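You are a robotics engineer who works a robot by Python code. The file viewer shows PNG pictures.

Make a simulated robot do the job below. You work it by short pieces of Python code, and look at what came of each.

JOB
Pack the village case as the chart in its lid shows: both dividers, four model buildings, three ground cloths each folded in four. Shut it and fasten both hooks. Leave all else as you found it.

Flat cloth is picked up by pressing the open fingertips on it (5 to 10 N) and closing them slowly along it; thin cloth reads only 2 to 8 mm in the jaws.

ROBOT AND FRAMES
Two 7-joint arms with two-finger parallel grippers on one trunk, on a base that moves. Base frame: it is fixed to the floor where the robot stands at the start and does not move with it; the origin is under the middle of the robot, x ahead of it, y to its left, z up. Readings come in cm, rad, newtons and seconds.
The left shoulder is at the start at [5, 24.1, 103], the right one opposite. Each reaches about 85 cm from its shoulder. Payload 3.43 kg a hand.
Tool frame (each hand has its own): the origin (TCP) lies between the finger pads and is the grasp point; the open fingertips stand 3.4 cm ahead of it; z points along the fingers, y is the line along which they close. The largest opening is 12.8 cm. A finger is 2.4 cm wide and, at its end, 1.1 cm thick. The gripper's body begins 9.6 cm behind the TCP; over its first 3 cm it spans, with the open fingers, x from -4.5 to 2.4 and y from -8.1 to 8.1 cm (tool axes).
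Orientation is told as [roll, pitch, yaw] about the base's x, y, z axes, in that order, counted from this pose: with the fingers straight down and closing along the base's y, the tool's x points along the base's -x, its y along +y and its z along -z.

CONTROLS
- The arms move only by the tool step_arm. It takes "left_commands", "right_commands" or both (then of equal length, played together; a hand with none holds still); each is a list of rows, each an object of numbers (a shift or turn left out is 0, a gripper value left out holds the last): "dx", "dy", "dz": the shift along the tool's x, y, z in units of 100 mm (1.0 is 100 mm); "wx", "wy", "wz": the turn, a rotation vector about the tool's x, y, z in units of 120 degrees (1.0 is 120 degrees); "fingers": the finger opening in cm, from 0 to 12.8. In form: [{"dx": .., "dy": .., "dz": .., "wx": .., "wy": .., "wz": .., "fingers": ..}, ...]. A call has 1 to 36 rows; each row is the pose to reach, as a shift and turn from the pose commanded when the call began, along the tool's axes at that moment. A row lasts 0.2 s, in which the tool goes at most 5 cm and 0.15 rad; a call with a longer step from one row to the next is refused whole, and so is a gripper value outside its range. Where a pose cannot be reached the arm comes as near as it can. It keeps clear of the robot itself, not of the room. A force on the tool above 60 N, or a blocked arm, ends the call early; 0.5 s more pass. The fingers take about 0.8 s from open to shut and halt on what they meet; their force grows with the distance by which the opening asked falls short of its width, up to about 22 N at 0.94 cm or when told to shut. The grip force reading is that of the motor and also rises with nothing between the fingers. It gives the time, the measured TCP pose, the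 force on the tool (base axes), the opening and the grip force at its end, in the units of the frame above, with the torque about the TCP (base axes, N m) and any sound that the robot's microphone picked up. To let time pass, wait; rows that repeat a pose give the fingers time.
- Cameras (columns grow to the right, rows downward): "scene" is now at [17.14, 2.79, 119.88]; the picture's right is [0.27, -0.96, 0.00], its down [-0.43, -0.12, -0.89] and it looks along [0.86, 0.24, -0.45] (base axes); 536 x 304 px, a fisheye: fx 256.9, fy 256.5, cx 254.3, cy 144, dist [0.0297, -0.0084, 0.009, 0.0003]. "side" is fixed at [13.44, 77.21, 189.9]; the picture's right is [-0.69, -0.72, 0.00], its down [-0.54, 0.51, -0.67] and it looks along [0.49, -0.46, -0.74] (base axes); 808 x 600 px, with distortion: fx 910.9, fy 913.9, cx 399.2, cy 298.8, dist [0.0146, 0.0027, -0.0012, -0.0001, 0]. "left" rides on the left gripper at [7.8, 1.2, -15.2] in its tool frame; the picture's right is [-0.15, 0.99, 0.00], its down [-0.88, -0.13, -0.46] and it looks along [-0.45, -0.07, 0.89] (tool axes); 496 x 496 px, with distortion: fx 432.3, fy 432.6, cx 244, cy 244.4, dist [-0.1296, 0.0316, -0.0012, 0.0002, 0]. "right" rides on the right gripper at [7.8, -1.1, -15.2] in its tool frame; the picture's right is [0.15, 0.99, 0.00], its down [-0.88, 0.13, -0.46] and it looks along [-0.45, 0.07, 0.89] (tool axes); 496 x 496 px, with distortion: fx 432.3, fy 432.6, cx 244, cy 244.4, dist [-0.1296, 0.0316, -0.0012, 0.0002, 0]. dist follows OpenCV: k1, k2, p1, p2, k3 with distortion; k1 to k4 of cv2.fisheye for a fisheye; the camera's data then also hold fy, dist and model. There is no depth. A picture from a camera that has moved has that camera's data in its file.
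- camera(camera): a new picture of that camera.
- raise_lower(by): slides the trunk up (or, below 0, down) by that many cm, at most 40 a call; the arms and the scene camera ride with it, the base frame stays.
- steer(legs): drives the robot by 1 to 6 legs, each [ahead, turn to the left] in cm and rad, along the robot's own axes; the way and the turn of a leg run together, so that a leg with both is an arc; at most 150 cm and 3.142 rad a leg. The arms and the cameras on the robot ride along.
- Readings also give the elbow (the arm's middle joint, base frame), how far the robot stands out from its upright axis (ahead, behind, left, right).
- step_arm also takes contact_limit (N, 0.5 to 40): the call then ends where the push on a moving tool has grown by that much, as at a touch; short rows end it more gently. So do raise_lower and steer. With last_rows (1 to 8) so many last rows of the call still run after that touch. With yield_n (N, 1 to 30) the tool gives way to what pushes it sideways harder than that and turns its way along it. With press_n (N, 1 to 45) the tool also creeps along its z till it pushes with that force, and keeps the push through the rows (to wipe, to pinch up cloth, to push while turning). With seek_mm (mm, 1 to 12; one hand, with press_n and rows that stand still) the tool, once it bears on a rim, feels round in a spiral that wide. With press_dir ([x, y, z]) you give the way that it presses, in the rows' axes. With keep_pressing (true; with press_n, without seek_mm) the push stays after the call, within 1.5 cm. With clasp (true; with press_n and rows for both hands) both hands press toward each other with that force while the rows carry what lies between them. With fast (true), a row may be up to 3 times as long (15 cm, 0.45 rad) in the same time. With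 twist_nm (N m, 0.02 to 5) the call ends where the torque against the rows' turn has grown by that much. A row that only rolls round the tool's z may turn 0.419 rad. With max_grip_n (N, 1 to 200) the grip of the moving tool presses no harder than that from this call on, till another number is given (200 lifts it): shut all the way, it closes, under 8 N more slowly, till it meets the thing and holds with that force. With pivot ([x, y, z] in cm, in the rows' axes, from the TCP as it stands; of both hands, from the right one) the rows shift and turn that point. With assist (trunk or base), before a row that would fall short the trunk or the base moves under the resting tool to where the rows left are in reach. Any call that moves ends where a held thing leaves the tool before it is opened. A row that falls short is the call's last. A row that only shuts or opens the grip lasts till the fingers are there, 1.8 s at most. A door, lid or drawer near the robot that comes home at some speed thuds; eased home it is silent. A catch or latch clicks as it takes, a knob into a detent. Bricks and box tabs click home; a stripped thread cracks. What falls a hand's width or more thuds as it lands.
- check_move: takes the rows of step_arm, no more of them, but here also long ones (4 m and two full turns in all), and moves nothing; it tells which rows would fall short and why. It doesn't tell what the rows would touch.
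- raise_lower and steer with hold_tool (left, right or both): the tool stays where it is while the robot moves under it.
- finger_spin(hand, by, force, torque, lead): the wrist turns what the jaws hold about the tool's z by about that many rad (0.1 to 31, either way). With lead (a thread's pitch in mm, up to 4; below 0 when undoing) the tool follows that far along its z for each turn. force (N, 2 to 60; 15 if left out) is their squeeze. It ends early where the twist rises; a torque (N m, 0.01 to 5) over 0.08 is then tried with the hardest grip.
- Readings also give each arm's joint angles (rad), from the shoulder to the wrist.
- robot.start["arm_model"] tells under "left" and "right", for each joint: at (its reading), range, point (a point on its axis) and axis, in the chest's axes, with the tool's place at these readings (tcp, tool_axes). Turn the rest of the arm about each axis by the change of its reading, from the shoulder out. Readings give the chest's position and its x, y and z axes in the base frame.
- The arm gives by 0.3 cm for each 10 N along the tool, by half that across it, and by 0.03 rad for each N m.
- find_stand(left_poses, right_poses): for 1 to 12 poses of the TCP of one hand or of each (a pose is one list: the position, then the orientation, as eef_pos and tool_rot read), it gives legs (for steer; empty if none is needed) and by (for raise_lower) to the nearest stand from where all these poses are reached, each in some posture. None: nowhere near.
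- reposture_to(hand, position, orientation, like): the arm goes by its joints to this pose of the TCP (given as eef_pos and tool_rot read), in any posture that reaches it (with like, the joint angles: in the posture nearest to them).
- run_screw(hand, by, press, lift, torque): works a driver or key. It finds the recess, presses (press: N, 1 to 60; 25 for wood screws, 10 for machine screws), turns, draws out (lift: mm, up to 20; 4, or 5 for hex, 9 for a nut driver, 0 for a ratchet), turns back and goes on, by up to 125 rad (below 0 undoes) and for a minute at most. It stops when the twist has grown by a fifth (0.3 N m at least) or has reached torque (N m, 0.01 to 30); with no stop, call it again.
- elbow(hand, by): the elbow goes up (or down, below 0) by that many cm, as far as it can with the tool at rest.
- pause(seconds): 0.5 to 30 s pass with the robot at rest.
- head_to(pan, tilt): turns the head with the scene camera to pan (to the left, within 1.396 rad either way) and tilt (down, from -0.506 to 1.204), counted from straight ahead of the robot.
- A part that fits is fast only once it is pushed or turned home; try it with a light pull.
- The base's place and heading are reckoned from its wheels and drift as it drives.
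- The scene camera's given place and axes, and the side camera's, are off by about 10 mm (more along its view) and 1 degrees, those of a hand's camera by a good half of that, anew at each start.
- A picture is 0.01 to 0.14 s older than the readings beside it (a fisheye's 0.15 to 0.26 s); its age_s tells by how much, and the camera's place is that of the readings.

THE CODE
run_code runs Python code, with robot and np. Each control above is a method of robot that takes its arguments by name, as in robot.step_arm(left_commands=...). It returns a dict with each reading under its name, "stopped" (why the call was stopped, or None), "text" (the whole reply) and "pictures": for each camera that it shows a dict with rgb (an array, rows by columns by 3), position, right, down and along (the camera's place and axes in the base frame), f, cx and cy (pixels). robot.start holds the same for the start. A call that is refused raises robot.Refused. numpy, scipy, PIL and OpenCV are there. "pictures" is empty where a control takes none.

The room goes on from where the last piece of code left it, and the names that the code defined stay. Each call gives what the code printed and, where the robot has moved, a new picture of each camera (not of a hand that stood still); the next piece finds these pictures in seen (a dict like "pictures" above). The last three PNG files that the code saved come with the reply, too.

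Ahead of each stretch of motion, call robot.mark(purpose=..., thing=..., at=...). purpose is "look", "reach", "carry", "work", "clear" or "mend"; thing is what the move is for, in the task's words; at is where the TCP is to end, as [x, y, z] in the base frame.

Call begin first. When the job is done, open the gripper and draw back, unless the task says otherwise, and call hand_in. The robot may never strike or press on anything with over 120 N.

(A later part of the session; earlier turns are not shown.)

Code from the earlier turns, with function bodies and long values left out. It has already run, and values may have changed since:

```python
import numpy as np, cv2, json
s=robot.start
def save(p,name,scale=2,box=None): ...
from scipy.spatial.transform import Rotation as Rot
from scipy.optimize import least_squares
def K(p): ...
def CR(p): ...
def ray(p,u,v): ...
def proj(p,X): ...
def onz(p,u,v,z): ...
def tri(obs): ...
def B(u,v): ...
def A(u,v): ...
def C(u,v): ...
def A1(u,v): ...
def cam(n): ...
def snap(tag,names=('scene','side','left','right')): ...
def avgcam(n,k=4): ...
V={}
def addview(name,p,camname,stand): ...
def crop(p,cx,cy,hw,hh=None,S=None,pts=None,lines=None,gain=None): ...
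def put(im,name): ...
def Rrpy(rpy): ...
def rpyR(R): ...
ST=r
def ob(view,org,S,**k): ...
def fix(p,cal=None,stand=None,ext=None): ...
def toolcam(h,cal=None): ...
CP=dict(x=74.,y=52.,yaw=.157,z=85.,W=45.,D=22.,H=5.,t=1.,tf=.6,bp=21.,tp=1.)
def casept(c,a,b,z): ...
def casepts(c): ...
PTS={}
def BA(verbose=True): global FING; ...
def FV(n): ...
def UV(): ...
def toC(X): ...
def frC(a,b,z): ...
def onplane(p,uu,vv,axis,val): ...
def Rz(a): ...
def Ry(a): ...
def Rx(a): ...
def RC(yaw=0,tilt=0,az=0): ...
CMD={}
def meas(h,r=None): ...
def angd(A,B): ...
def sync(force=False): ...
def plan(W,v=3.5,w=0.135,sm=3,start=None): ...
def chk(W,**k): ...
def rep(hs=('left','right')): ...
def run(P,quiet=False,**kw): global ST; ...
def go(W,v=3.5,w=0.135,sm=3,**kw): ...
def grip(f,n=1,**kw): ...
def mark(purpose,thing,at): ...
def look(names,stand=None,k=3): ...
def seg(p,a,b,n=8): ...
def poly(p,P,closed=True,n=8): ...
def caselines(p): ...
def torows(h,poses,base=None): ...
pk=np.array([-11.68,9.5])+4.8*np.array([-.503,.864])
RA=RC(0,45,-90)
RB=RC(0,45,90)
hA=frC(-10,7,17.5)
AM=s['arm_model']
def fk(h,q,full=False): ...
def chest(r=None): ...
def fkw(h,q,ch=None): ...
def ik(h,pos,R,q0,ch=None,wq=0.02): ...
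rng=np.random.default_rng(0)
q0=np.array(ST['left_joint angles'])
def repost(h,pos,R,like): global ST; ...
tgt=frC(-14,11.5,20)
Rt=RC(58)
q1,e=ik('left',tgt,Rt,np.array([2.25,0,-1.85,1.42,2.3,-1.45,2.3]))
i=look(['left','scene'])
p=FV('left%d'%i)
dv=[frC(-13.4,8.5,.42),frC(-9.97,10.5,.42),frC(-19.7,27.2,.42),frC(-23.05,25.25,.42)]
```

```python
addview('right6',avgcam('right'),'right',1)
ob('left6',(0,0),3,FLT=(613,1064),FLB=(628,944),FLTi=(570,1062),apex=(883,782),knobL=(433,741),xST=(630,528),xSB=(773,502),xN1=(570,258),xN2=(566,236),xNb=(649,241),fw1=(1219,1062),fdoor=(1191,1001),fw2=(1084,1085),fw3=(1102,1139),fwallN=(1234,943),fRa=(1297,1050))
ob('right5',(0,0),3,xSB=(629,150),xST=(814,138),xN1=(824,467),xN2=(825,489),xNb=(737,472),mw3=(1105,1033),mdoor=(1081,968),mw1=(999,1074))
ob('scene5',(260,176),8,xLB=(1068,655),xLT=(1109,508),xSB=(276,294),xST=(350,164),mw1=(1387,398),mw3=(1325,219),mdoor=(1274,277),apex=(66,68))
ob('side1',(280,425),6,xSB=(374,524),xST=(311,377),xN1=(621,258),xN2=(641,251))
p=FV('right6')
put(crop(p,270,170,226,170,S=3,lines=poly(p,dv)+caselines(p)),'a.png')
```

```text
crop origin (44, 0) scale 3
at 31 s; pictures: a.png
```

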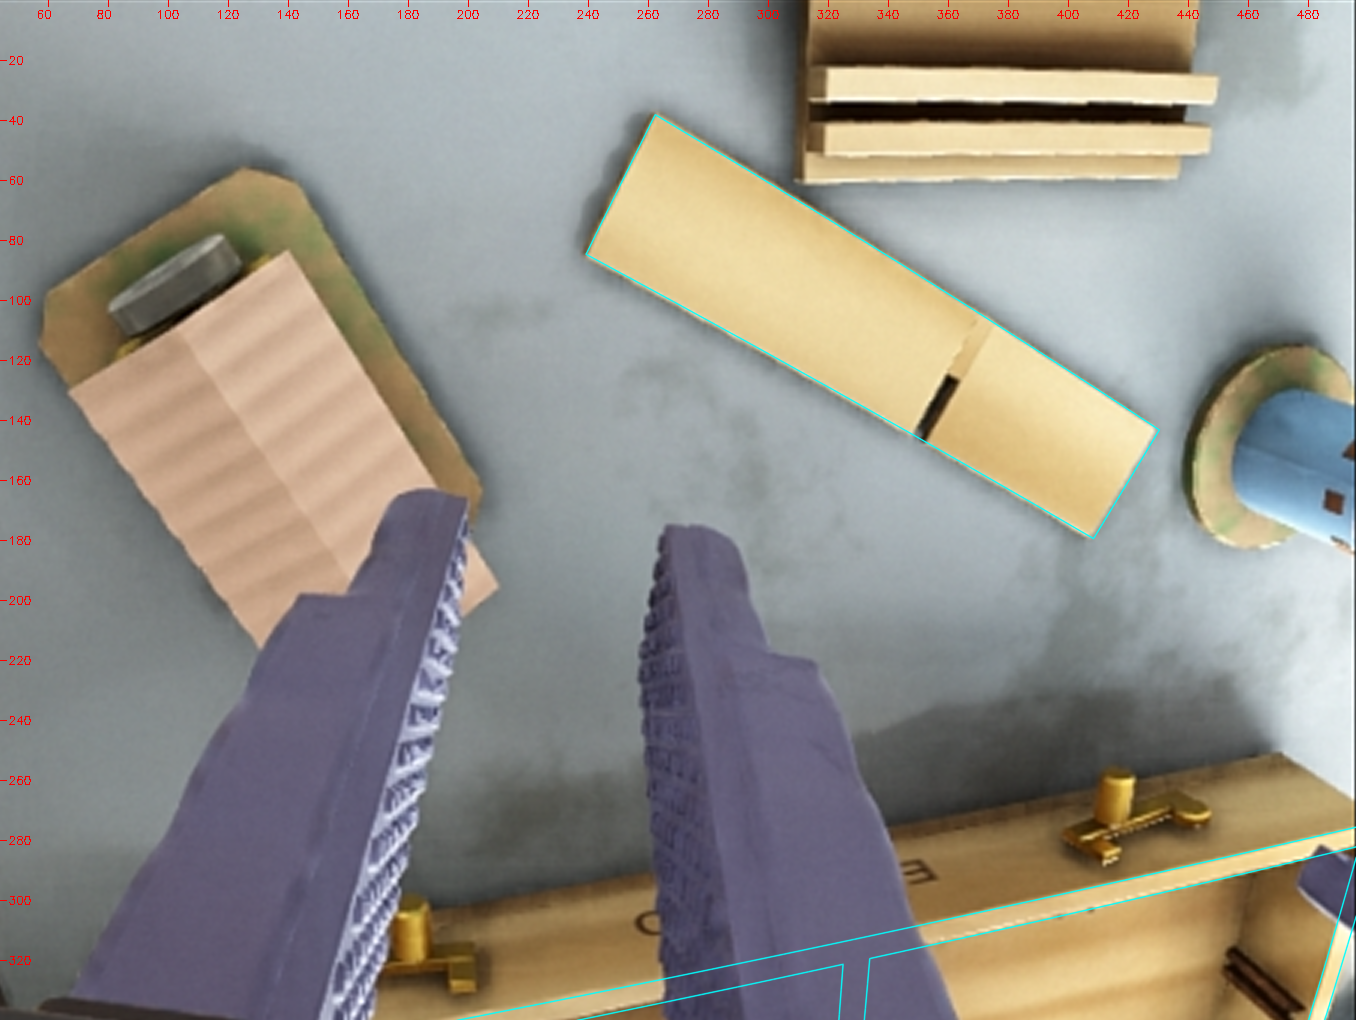

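```python
ob('right6',(44,0),3,xLB=(656,114),xLT=(587,255),xSB=(1158,430),xST=(1093,538),xN1=(926,442),xN2=(914,434),knobL=(1120,773),knobR=(412,902),FLB=(1283,754),mRa=(289,250),mRd=(68,393),mRb=(498,587))
sol=BA()
for k in 'xSB xST xN1 xN2 xLB xLT'.split(): print(k,toC(PTS[k]).round(2))
S_=toC((PTS['xSB']+PTS['xST'])/2); L_=toC((PTS['xLB']+PTS['xLT'])/2); d_=(L_-S_)/np.linalg.norm(L_-S_)
yawd=np.degrees(np.arctan2(d_[1],-d_[0])); print(np.linalg.norm(L_-S_),yawd,np.linalg.norm(PTS['xSB']-PTS['xST']))
pk=(S_+4.8*d_)[:2]
mark('mend','pale divider',frC(pk[0],pk[1],3.4))
go({'left':[(frC(pk[0],pk[1],10),RC(yawd),5.4),(frC(pk[0],pk[1],4.2),RC(yawd),5.4,2.5)]})
run({'left':[(frC(pk[0],pk[1],z),RC(yawd),5.4) for z in np.arange(4.05,2.95,-.12)]},contact_limit=5)
i=look(['left'])
```

```text
rms 0.3721023312578628
big [('left6', 'FLB', array([-0.2,  2. ])), ('left6', 'fRa', array([ 1.5, -0.1])), ('right6', 'knobR', array([-0.5,  1.9])), ('scene1', 'knobL', array([-0.4,  1.3])), ('scene1', 'mRd', array([1.3, 0.8])), ('scene1', 'tableFR', array([-0.5, -1.4])), ('scene2', 'knobL', array([0.1, 1.3])), ('scene2', 'apex', array([-1.3, -1.3])), ('side1', 'pBRn', array([-0.2,  1.5]))]
scene [-0.59 -1.64 -0.79] [-0.62 -0.12 -0.08]
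side [0.83 0.15 1.07] [-0.34  0.31 -1.51]
left [-0.3  -0.43  0.09] [ 0.61 -0.67  0.65]
right [-0.19  0.12  0.4 ] [0.52 0.54 0.94]
{0: array([-0.027 ,  0.096 , -0.0046]), 1: array([0., 0., 0.])} [1.17 0.09 3.34]
{'x': 73.238, 'y': 53.017, 'yaw': 0.157, 'z': 86.095, 'W': 44.037, 'D': 20.582, 'H': 5.482, 't': 0.875, 'tf': 0.966, 'bp': 20.26, 'tp': 0.903}
xSB [-13.38   8.56   0.31]
xST [-9.93 10.55  0.3 ]
xN1 [-13.64  16.9    0.27]
xN2 [-13.91  17.36   0.29]
xLB [-23.01  25.28   0.39]
xLT [-19.63  27.22   0.35]
19.289447567656186 59.92357439944553 3.9795296097879613
t 32.9 stopped: None []
left C [-14.1   13.73   4.18] rpy [-0.1 -0.1 59.6] F [-0.7, -0.5, 0.5] w 5.54 g 0.0 q [2.012, -0.173, -1.991, 1.508, 2.08, -1.152, 2.524] elb [-18. -14.  39.]
t 35.6 stopped: stopped in row 10 (left hand): the force on the tool changed by as much as was asked; the commanded pose now lies on the row's line, as far along as the tool got []
left C [-14.09  13.72   3.27] rpy [-0.1 -0.1 60.1] F [-1.1, -0.3, -0.5] w 5.54 g 0.1 q [1.995, -0.176, -2.002, 1.508, 2.066, -1.136, 2.538] elb [-18. -14.  39.]
views 7
at 36 s; pictures: scene, left, side
```

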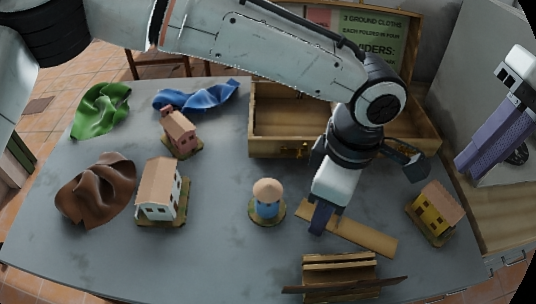

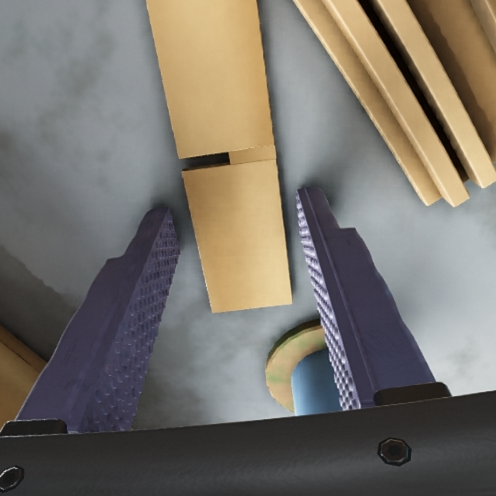

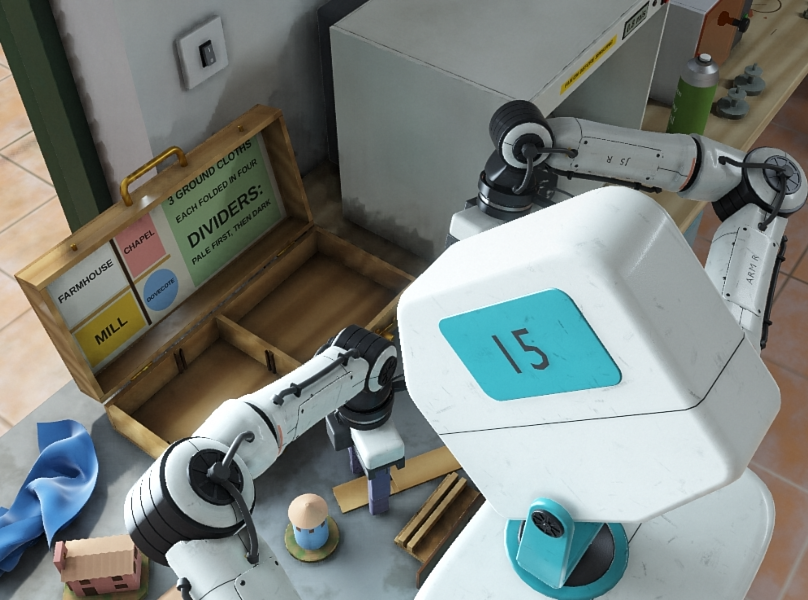

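```python
ZT=CP['z']+3.27-3.4
mark('mend','pale divider',frC(pk[0],pk[1],6))
grip({'left':0})
pa=avgcam('left')
go({'left':[(CMD['left'][0]+[0,0,2.5],None)]},v=1.2)
i=look(['left','scene'])
put(np.hstack([crop(pa,240,200,110,200,S=3),crop(V['left%d'%i],240,200,110,200,S=3)]),'a.png')
```

```text
t 36.8 stopped: None []
left C [-14.09  13.73   3.27] rpy [-0.1 -0.1 60.1] F [-0.9, -0.1, -0.9] w 3.89 g 21.5 q [1.995, -0.176, -2.002, 1.508, 2.066, -1.136, 2.538] elb [-18. -14.  39.]
t 38.1 stopped: None []
left C [-14.1  13.7   5.8] rpy [-0.1 -0.1 60.1] F [-0.4, 0.3, -1.3] w 3.89 g 21.9 q [2.03, -0.157, -1.958, 1.506, 2.091, -1.187, 2.527] elb [-19. -14.  40.]
views 8
crop origin (130, 0) scale 3
crop origin (130, 0) scale 3
at 38 s; pictures: scene, left, side, a.png
```

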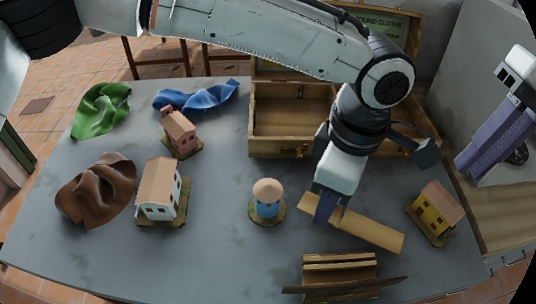

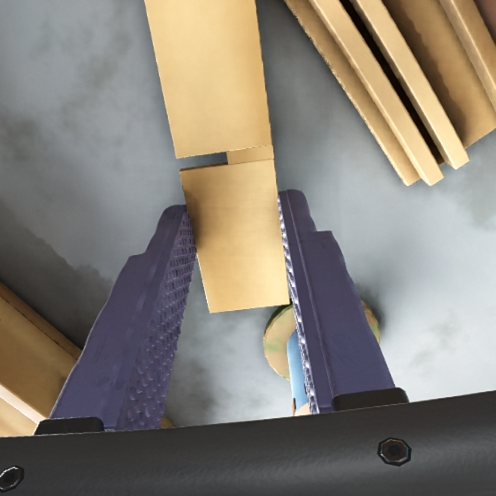

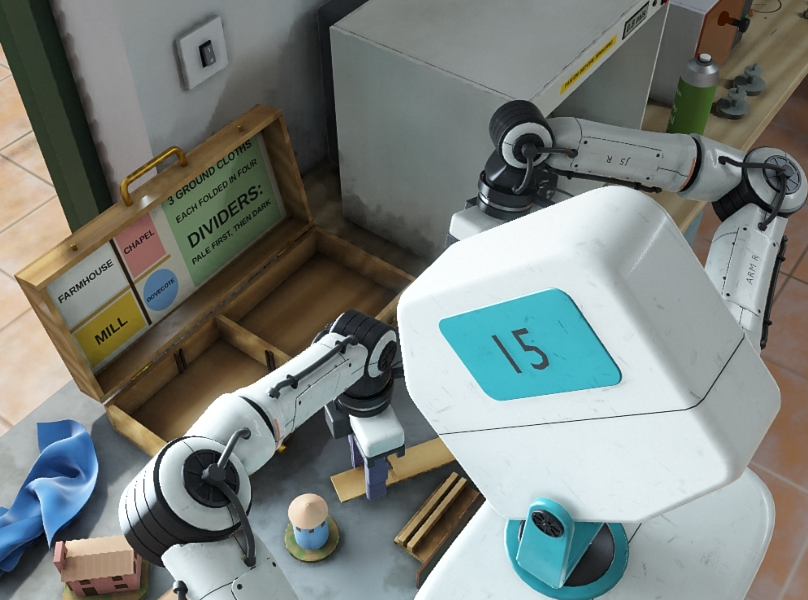

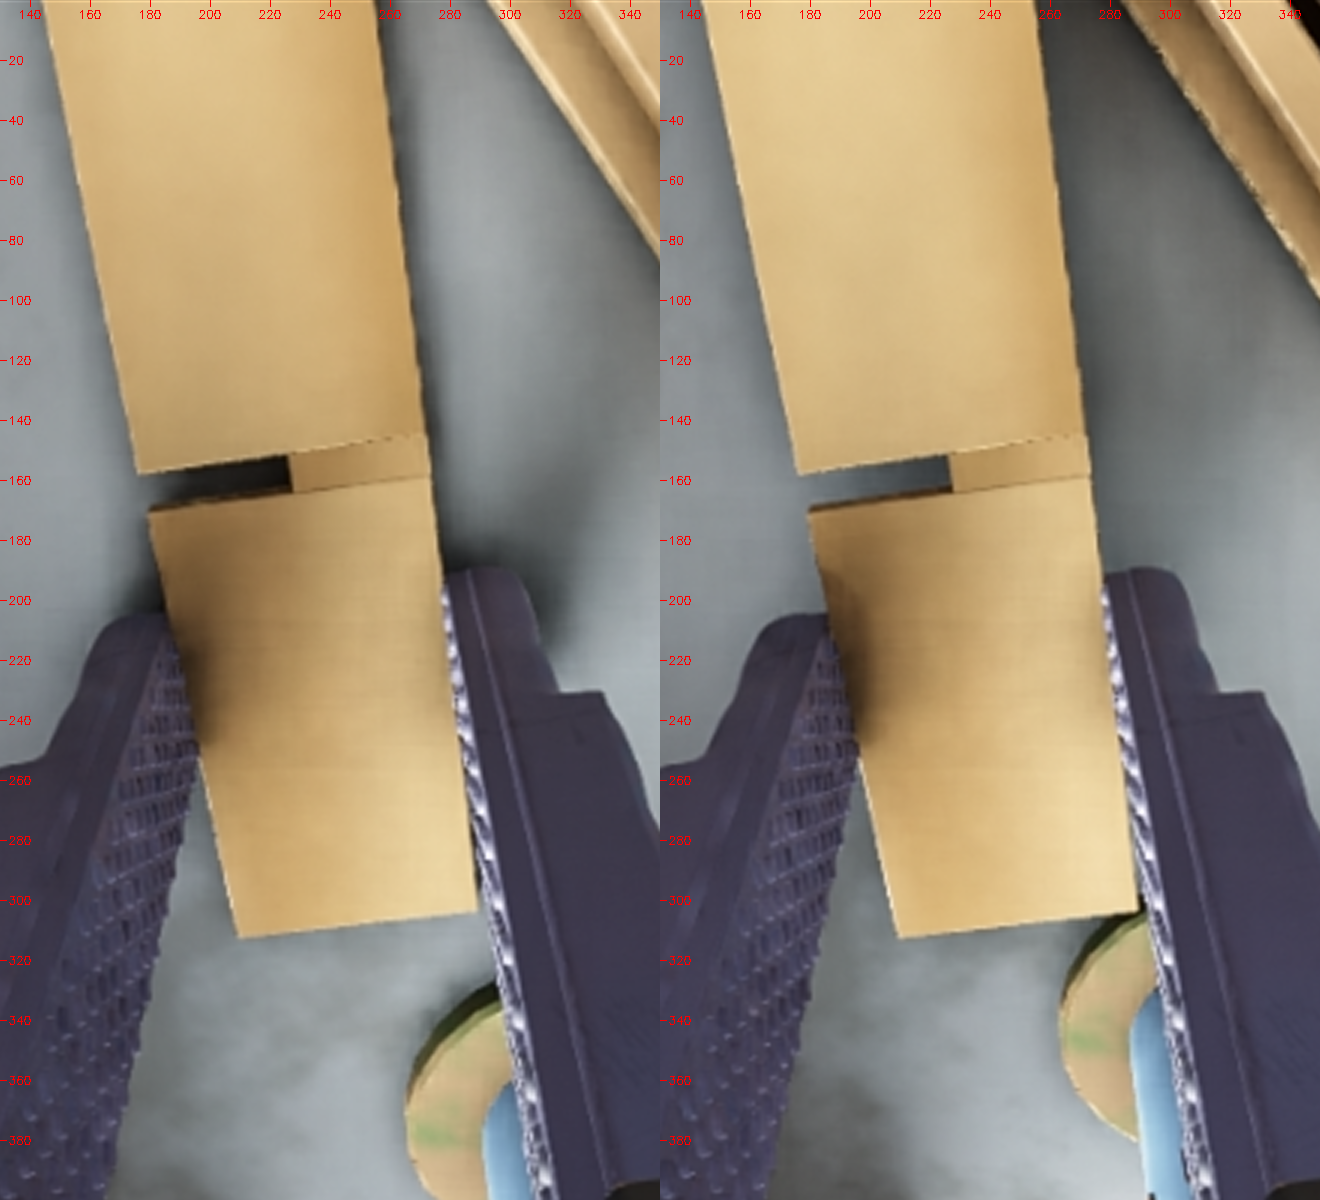

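```python
hA=frC(-10,8.5,15.5)
hB=hA+RA@np.array([4.85,-2.6,3.2]); preB=hB-RB[:,2]*5
W={'left':[(frC(-13.5,13,11.5),RC(56),None,2.5),(hA,RA),(None,None)],
   'right':[(None,None),(frC(-15.5,27,21),RC(0,35,90)),(preB,RB)]}
r=chk(W,w=.11)
if 'every row' in r['text']:
    mark('mend','pale divider',hA)
    go(W,w=.11)
    i=look(['left','right','scene'])
    def divA(h='left'):
        P,R=meas(h); return [P+R@np.array(x) for x in [(-4.8,-1.99,3.2),(14.47,-1.99,3.2),(14.47,1.99,3.2),(-4.8,1.99,3.2)]]
    p=FV('right%d'%i); put(crop(p,248,200,200,200,S=3,lines=poly(p,divA())),'a.png')
    p=FV('scene%d'%i); put(crop(p,320,140,140,120,S=5,lines=poly(p,divA())),'b.png')
```

```text
19 rows: every row is in reach
t 42.3 stopped: None []
left C [-9.91  8.48 15.46] rpy [-45.1   0.4   0.2] F [-0.6, -2.2, 0.3] w 3.89 g 21.9 q [1.749, 0.599, -1.613, 1.902, 1.983, -0.826, 1.218] elb [-19. -37.  32.]
right C [-14.8   16.08  18.61] rpy [45.2  0.2 -0.3] F [-0.4, -1.4, 0.1] w 2.7 g 0.0 q [2.185, 1.175, -1.981, 2.128, -0.742, 0.998, -2.398] elb [-35.  55.  34.]
views 9
crop origin (48, 0) scale 3
crop origin (180, 20) scale 5
at 42 s; pictures: scene, right, left, side, a.png, b.png
```

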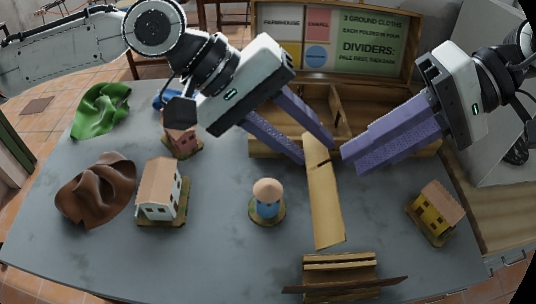

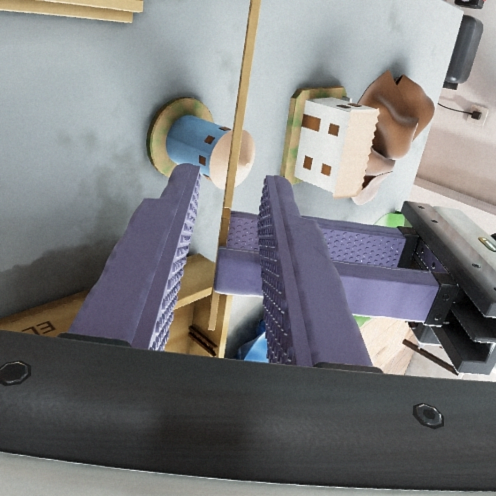

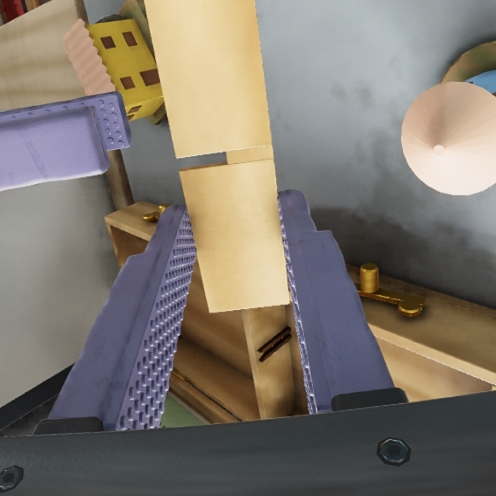

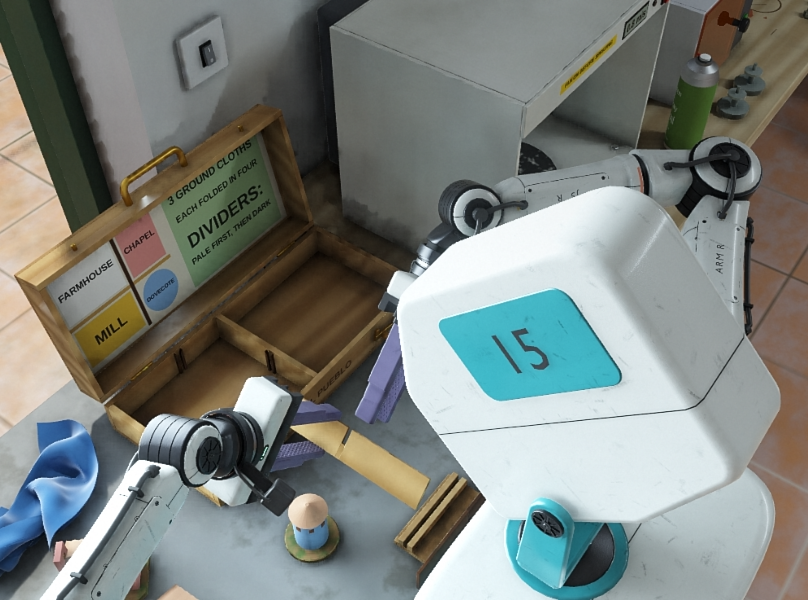

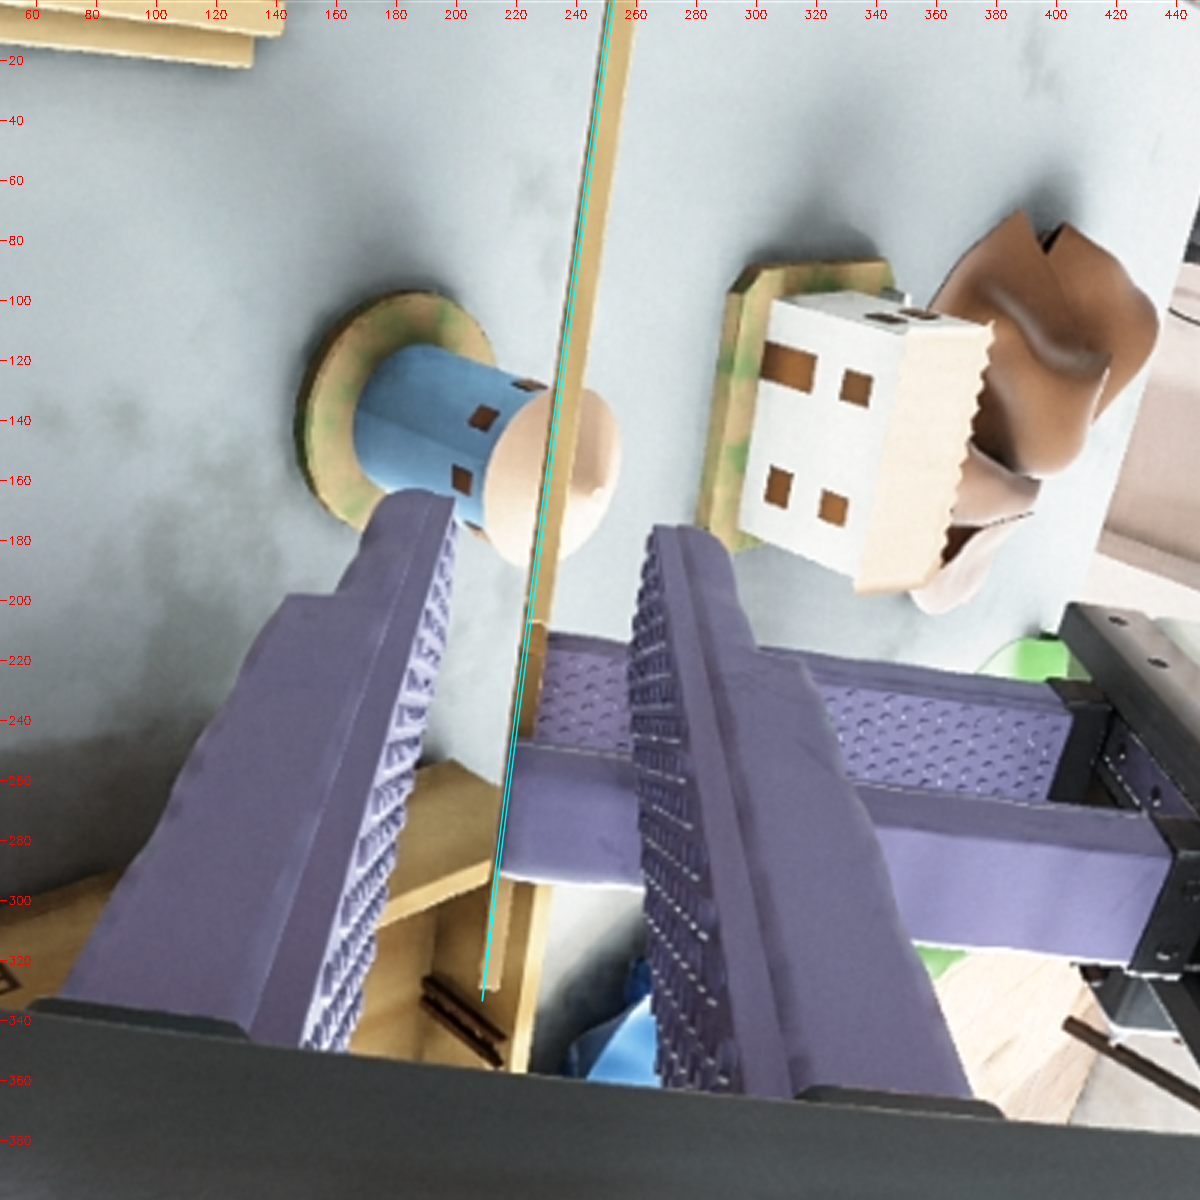

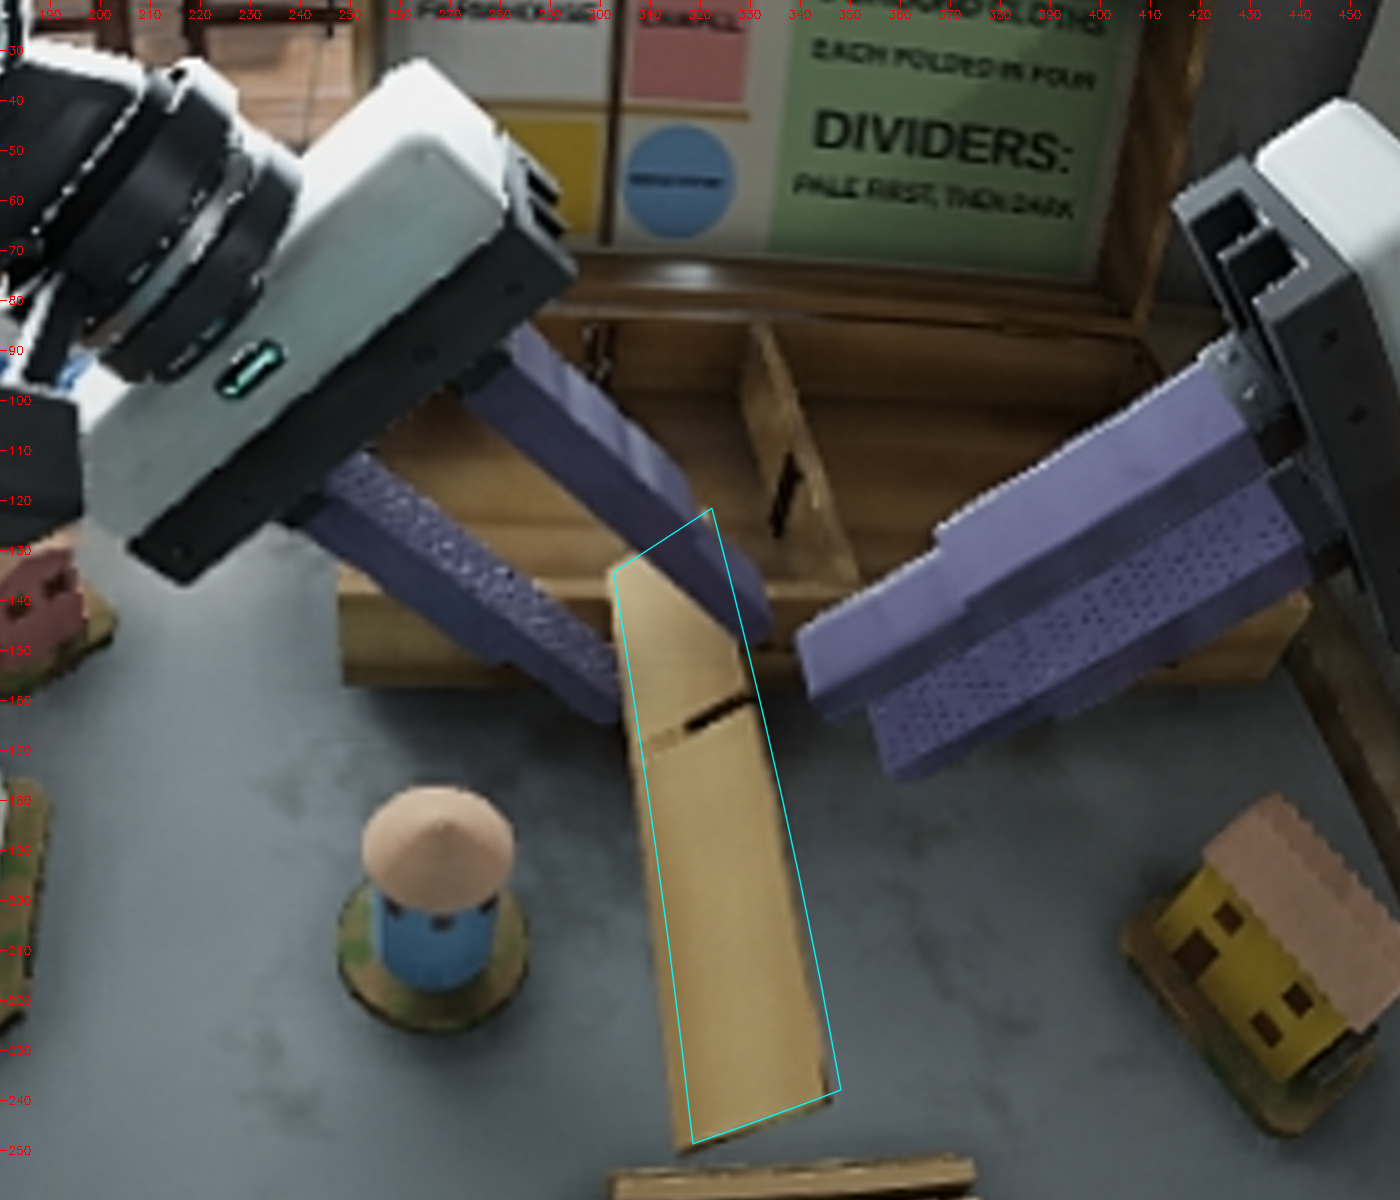

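```python
def intool(h,u,v,axis,val):
    p=toolcam(h); d=ray(p,u,v); t=(val-p['position'][axis])/d[axis]; return p['position']+t*d
pp=[intool('right',*px,2,5.6) for px in [(255,1),(227.7,207),(211,330)]]; print(np.round(pp,2))
yo=np.interp(0,[x[0] for x in pp[::-1]],[x[1] for x in pp[::-1]]); print(yo)
mark('mend','pale divider',hB)
go({'right':[(CMD['right'][0]+RB@np.array([0,yo,5.0]),RB,2.0)]},v=2)
grip({'right':0})
i=look(['left','right'])
put(np.hstack([crop(V['left%d'%i],200,180,150,180,S=3),crop(V['right%d'%i],240,180,80,180,S=3)]),'a.png')
```

```text
[[ 8.03 -0.04  5.6 ]
 [-1.51  0.02  5.6 ]
 [-9.46  0.02  5.6 ]]
0.012727263378444804
t 43.6 stopped: None []
right C [-14.76  12.59  15.06] rpy [45.2  0.2 -0.3] F [-1.3, -0.1, 0.0] w 2.12 g 0.0 q [2.128, 1.073, -2.039, 2.169, -0.805, 0.824, -2.363] elb [-32.  54.  35.]
t 44.4 stopped: None []
right C [-14.77  12.57  15.05] rpy [45.1  0.2 -0.3] F [-1.4, 0.6, 0.0] w 0.29 g 21.9 q [2.128, 1.072, -2.039, 2.169, -0.806, 0.824, -2.361] elb [-32.  54.  35.]
views 10
crop origin (50, 0) scale 3
crop origin (160, 0) scale 3
at 44 s; pictures: scene, right, side, a.png
```

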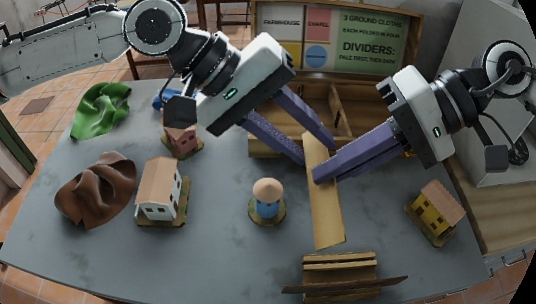

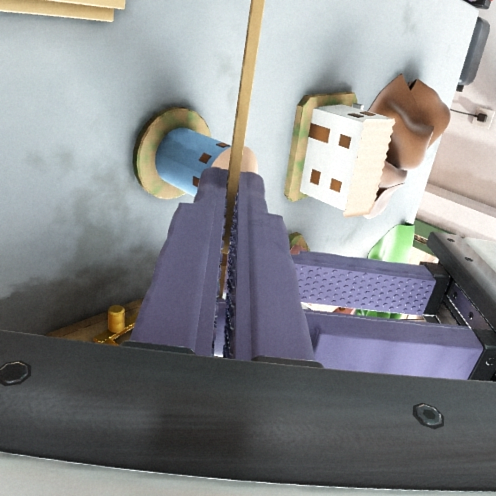

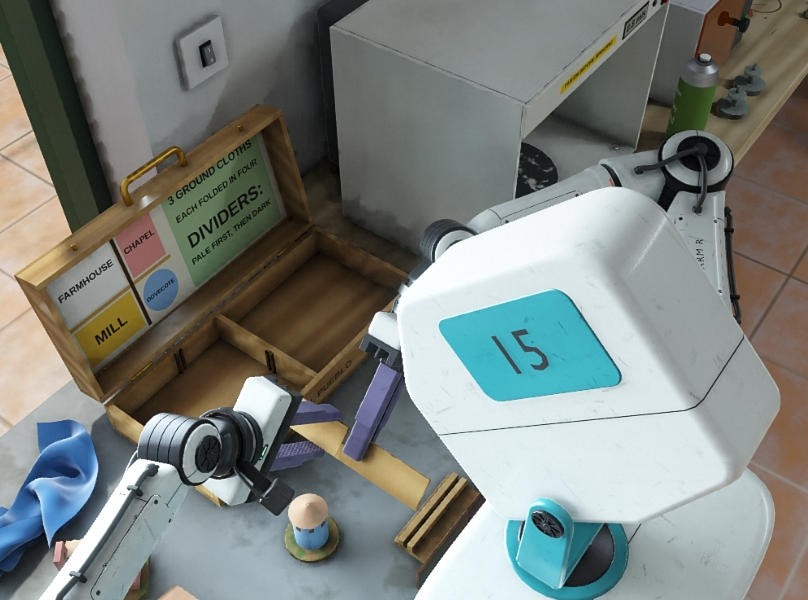

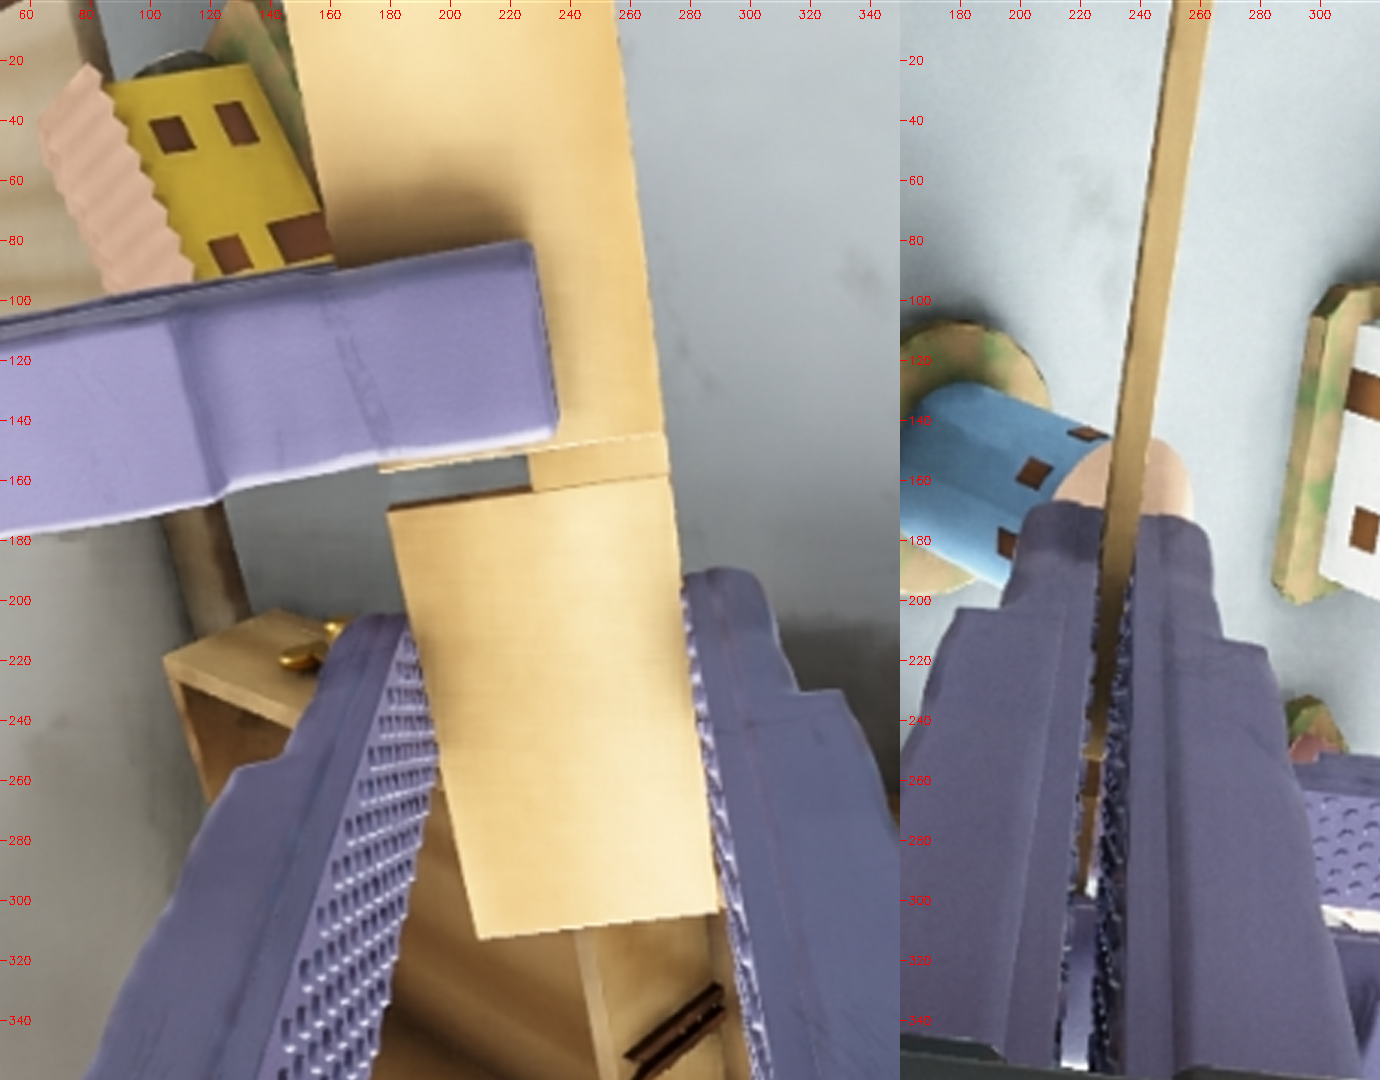

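```python
ZO=ZT-CP['z']
mark('clear','pale divider',frC(-1,-6,18))
grip({'left':6.0})
mark('carry','pale divider',frC(9.03,10.7,5.5))
W={'left':[(hA-RA[:,2]*4,RA,6.5),(frC(-5,-5,19),RC(0,35,-90),12.8),(frC(-1,-6,18),RC(0,30,-90)),(None,None),(None,None)],
   'right':[(None,None),(frC(-11,16,16),RC(-15,32,90)),(frC(-3,15,15.5),RC(-50,15,90)),(frC(8.5,11,14),RC(-88)),(frC(9.03,10.7,10.9),RC(-90),None,1.5)]}
r=chk(W,w=.11)
if 'every row' in r['text']:
    go(W,w=.11)
    i=look(['left','right','scene','side'])
    def divB(xc=.17,L=19.27,z0=.6,y=0):
        P,R=meas('right'); return [P+R@np.array(x) for x in [(xc-L/2,y,z0),(xc+L/2,y,z0),(xc+L/2,y,z0+3.98),(xc-L/2,y,z0+3.98)]]
    p=FV('left%d'%i); put(crop(p,248,230,200,200,S=3,lines=poly(p,divB(y=-.2))+caselines(p)),'a.png')
    p=FV('scene%d'%i); put(crop(p,295,105,60,45,S=12,gain=.7,lines=poly(p,divB(y=-.2))+caselines(p)),'b.png')
    p=FV('right%d'%i); put(crop(p,248,200,200,200,S=3,lines=caselines(p)),'c.png')
```

```text
t 45.2 stopped: None []
left C [-9.91  8.49 15.42] rpy [-45.   -0.1  -0.3] F [-0.5, -0.9, -0.7] w 6.01 g 0.0 q [1.749, 0.597, -1.611, 1.901, 1.983, -0.829, 1.208] elb [-19. -37.  32.]
22 rows: every row is in reach
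t 50.1 stopped: None []
left C [-0.88 -5.96 17.91] rpy [-30.1   0.2  -0.3] F [0.4, -1.1, -0.5] w 12.56 g 0.1 q [1.834, 0.688, -1.593, 1.531, 2.115, -1.326, 0.843] elb [-21. -39.  33.]
right C [ 9.06 10.72 10.87] rpy [  0.    0.1 -90.4] F [-0.8, -0.9, 0.0] w 0.29 g 21.8 q [1.929, 0.0, -2.203, 0.742, -0.864, 1.454, -0.991] elb [-17.  26.  37.]
views 11
crop origin (48, 30) scale 3
crop origin (235, 60) scale 12
crop origin (48, 0) scale 3
at 50 s; pictures: scene, right, left, side, a.png, b.png, c.png
```

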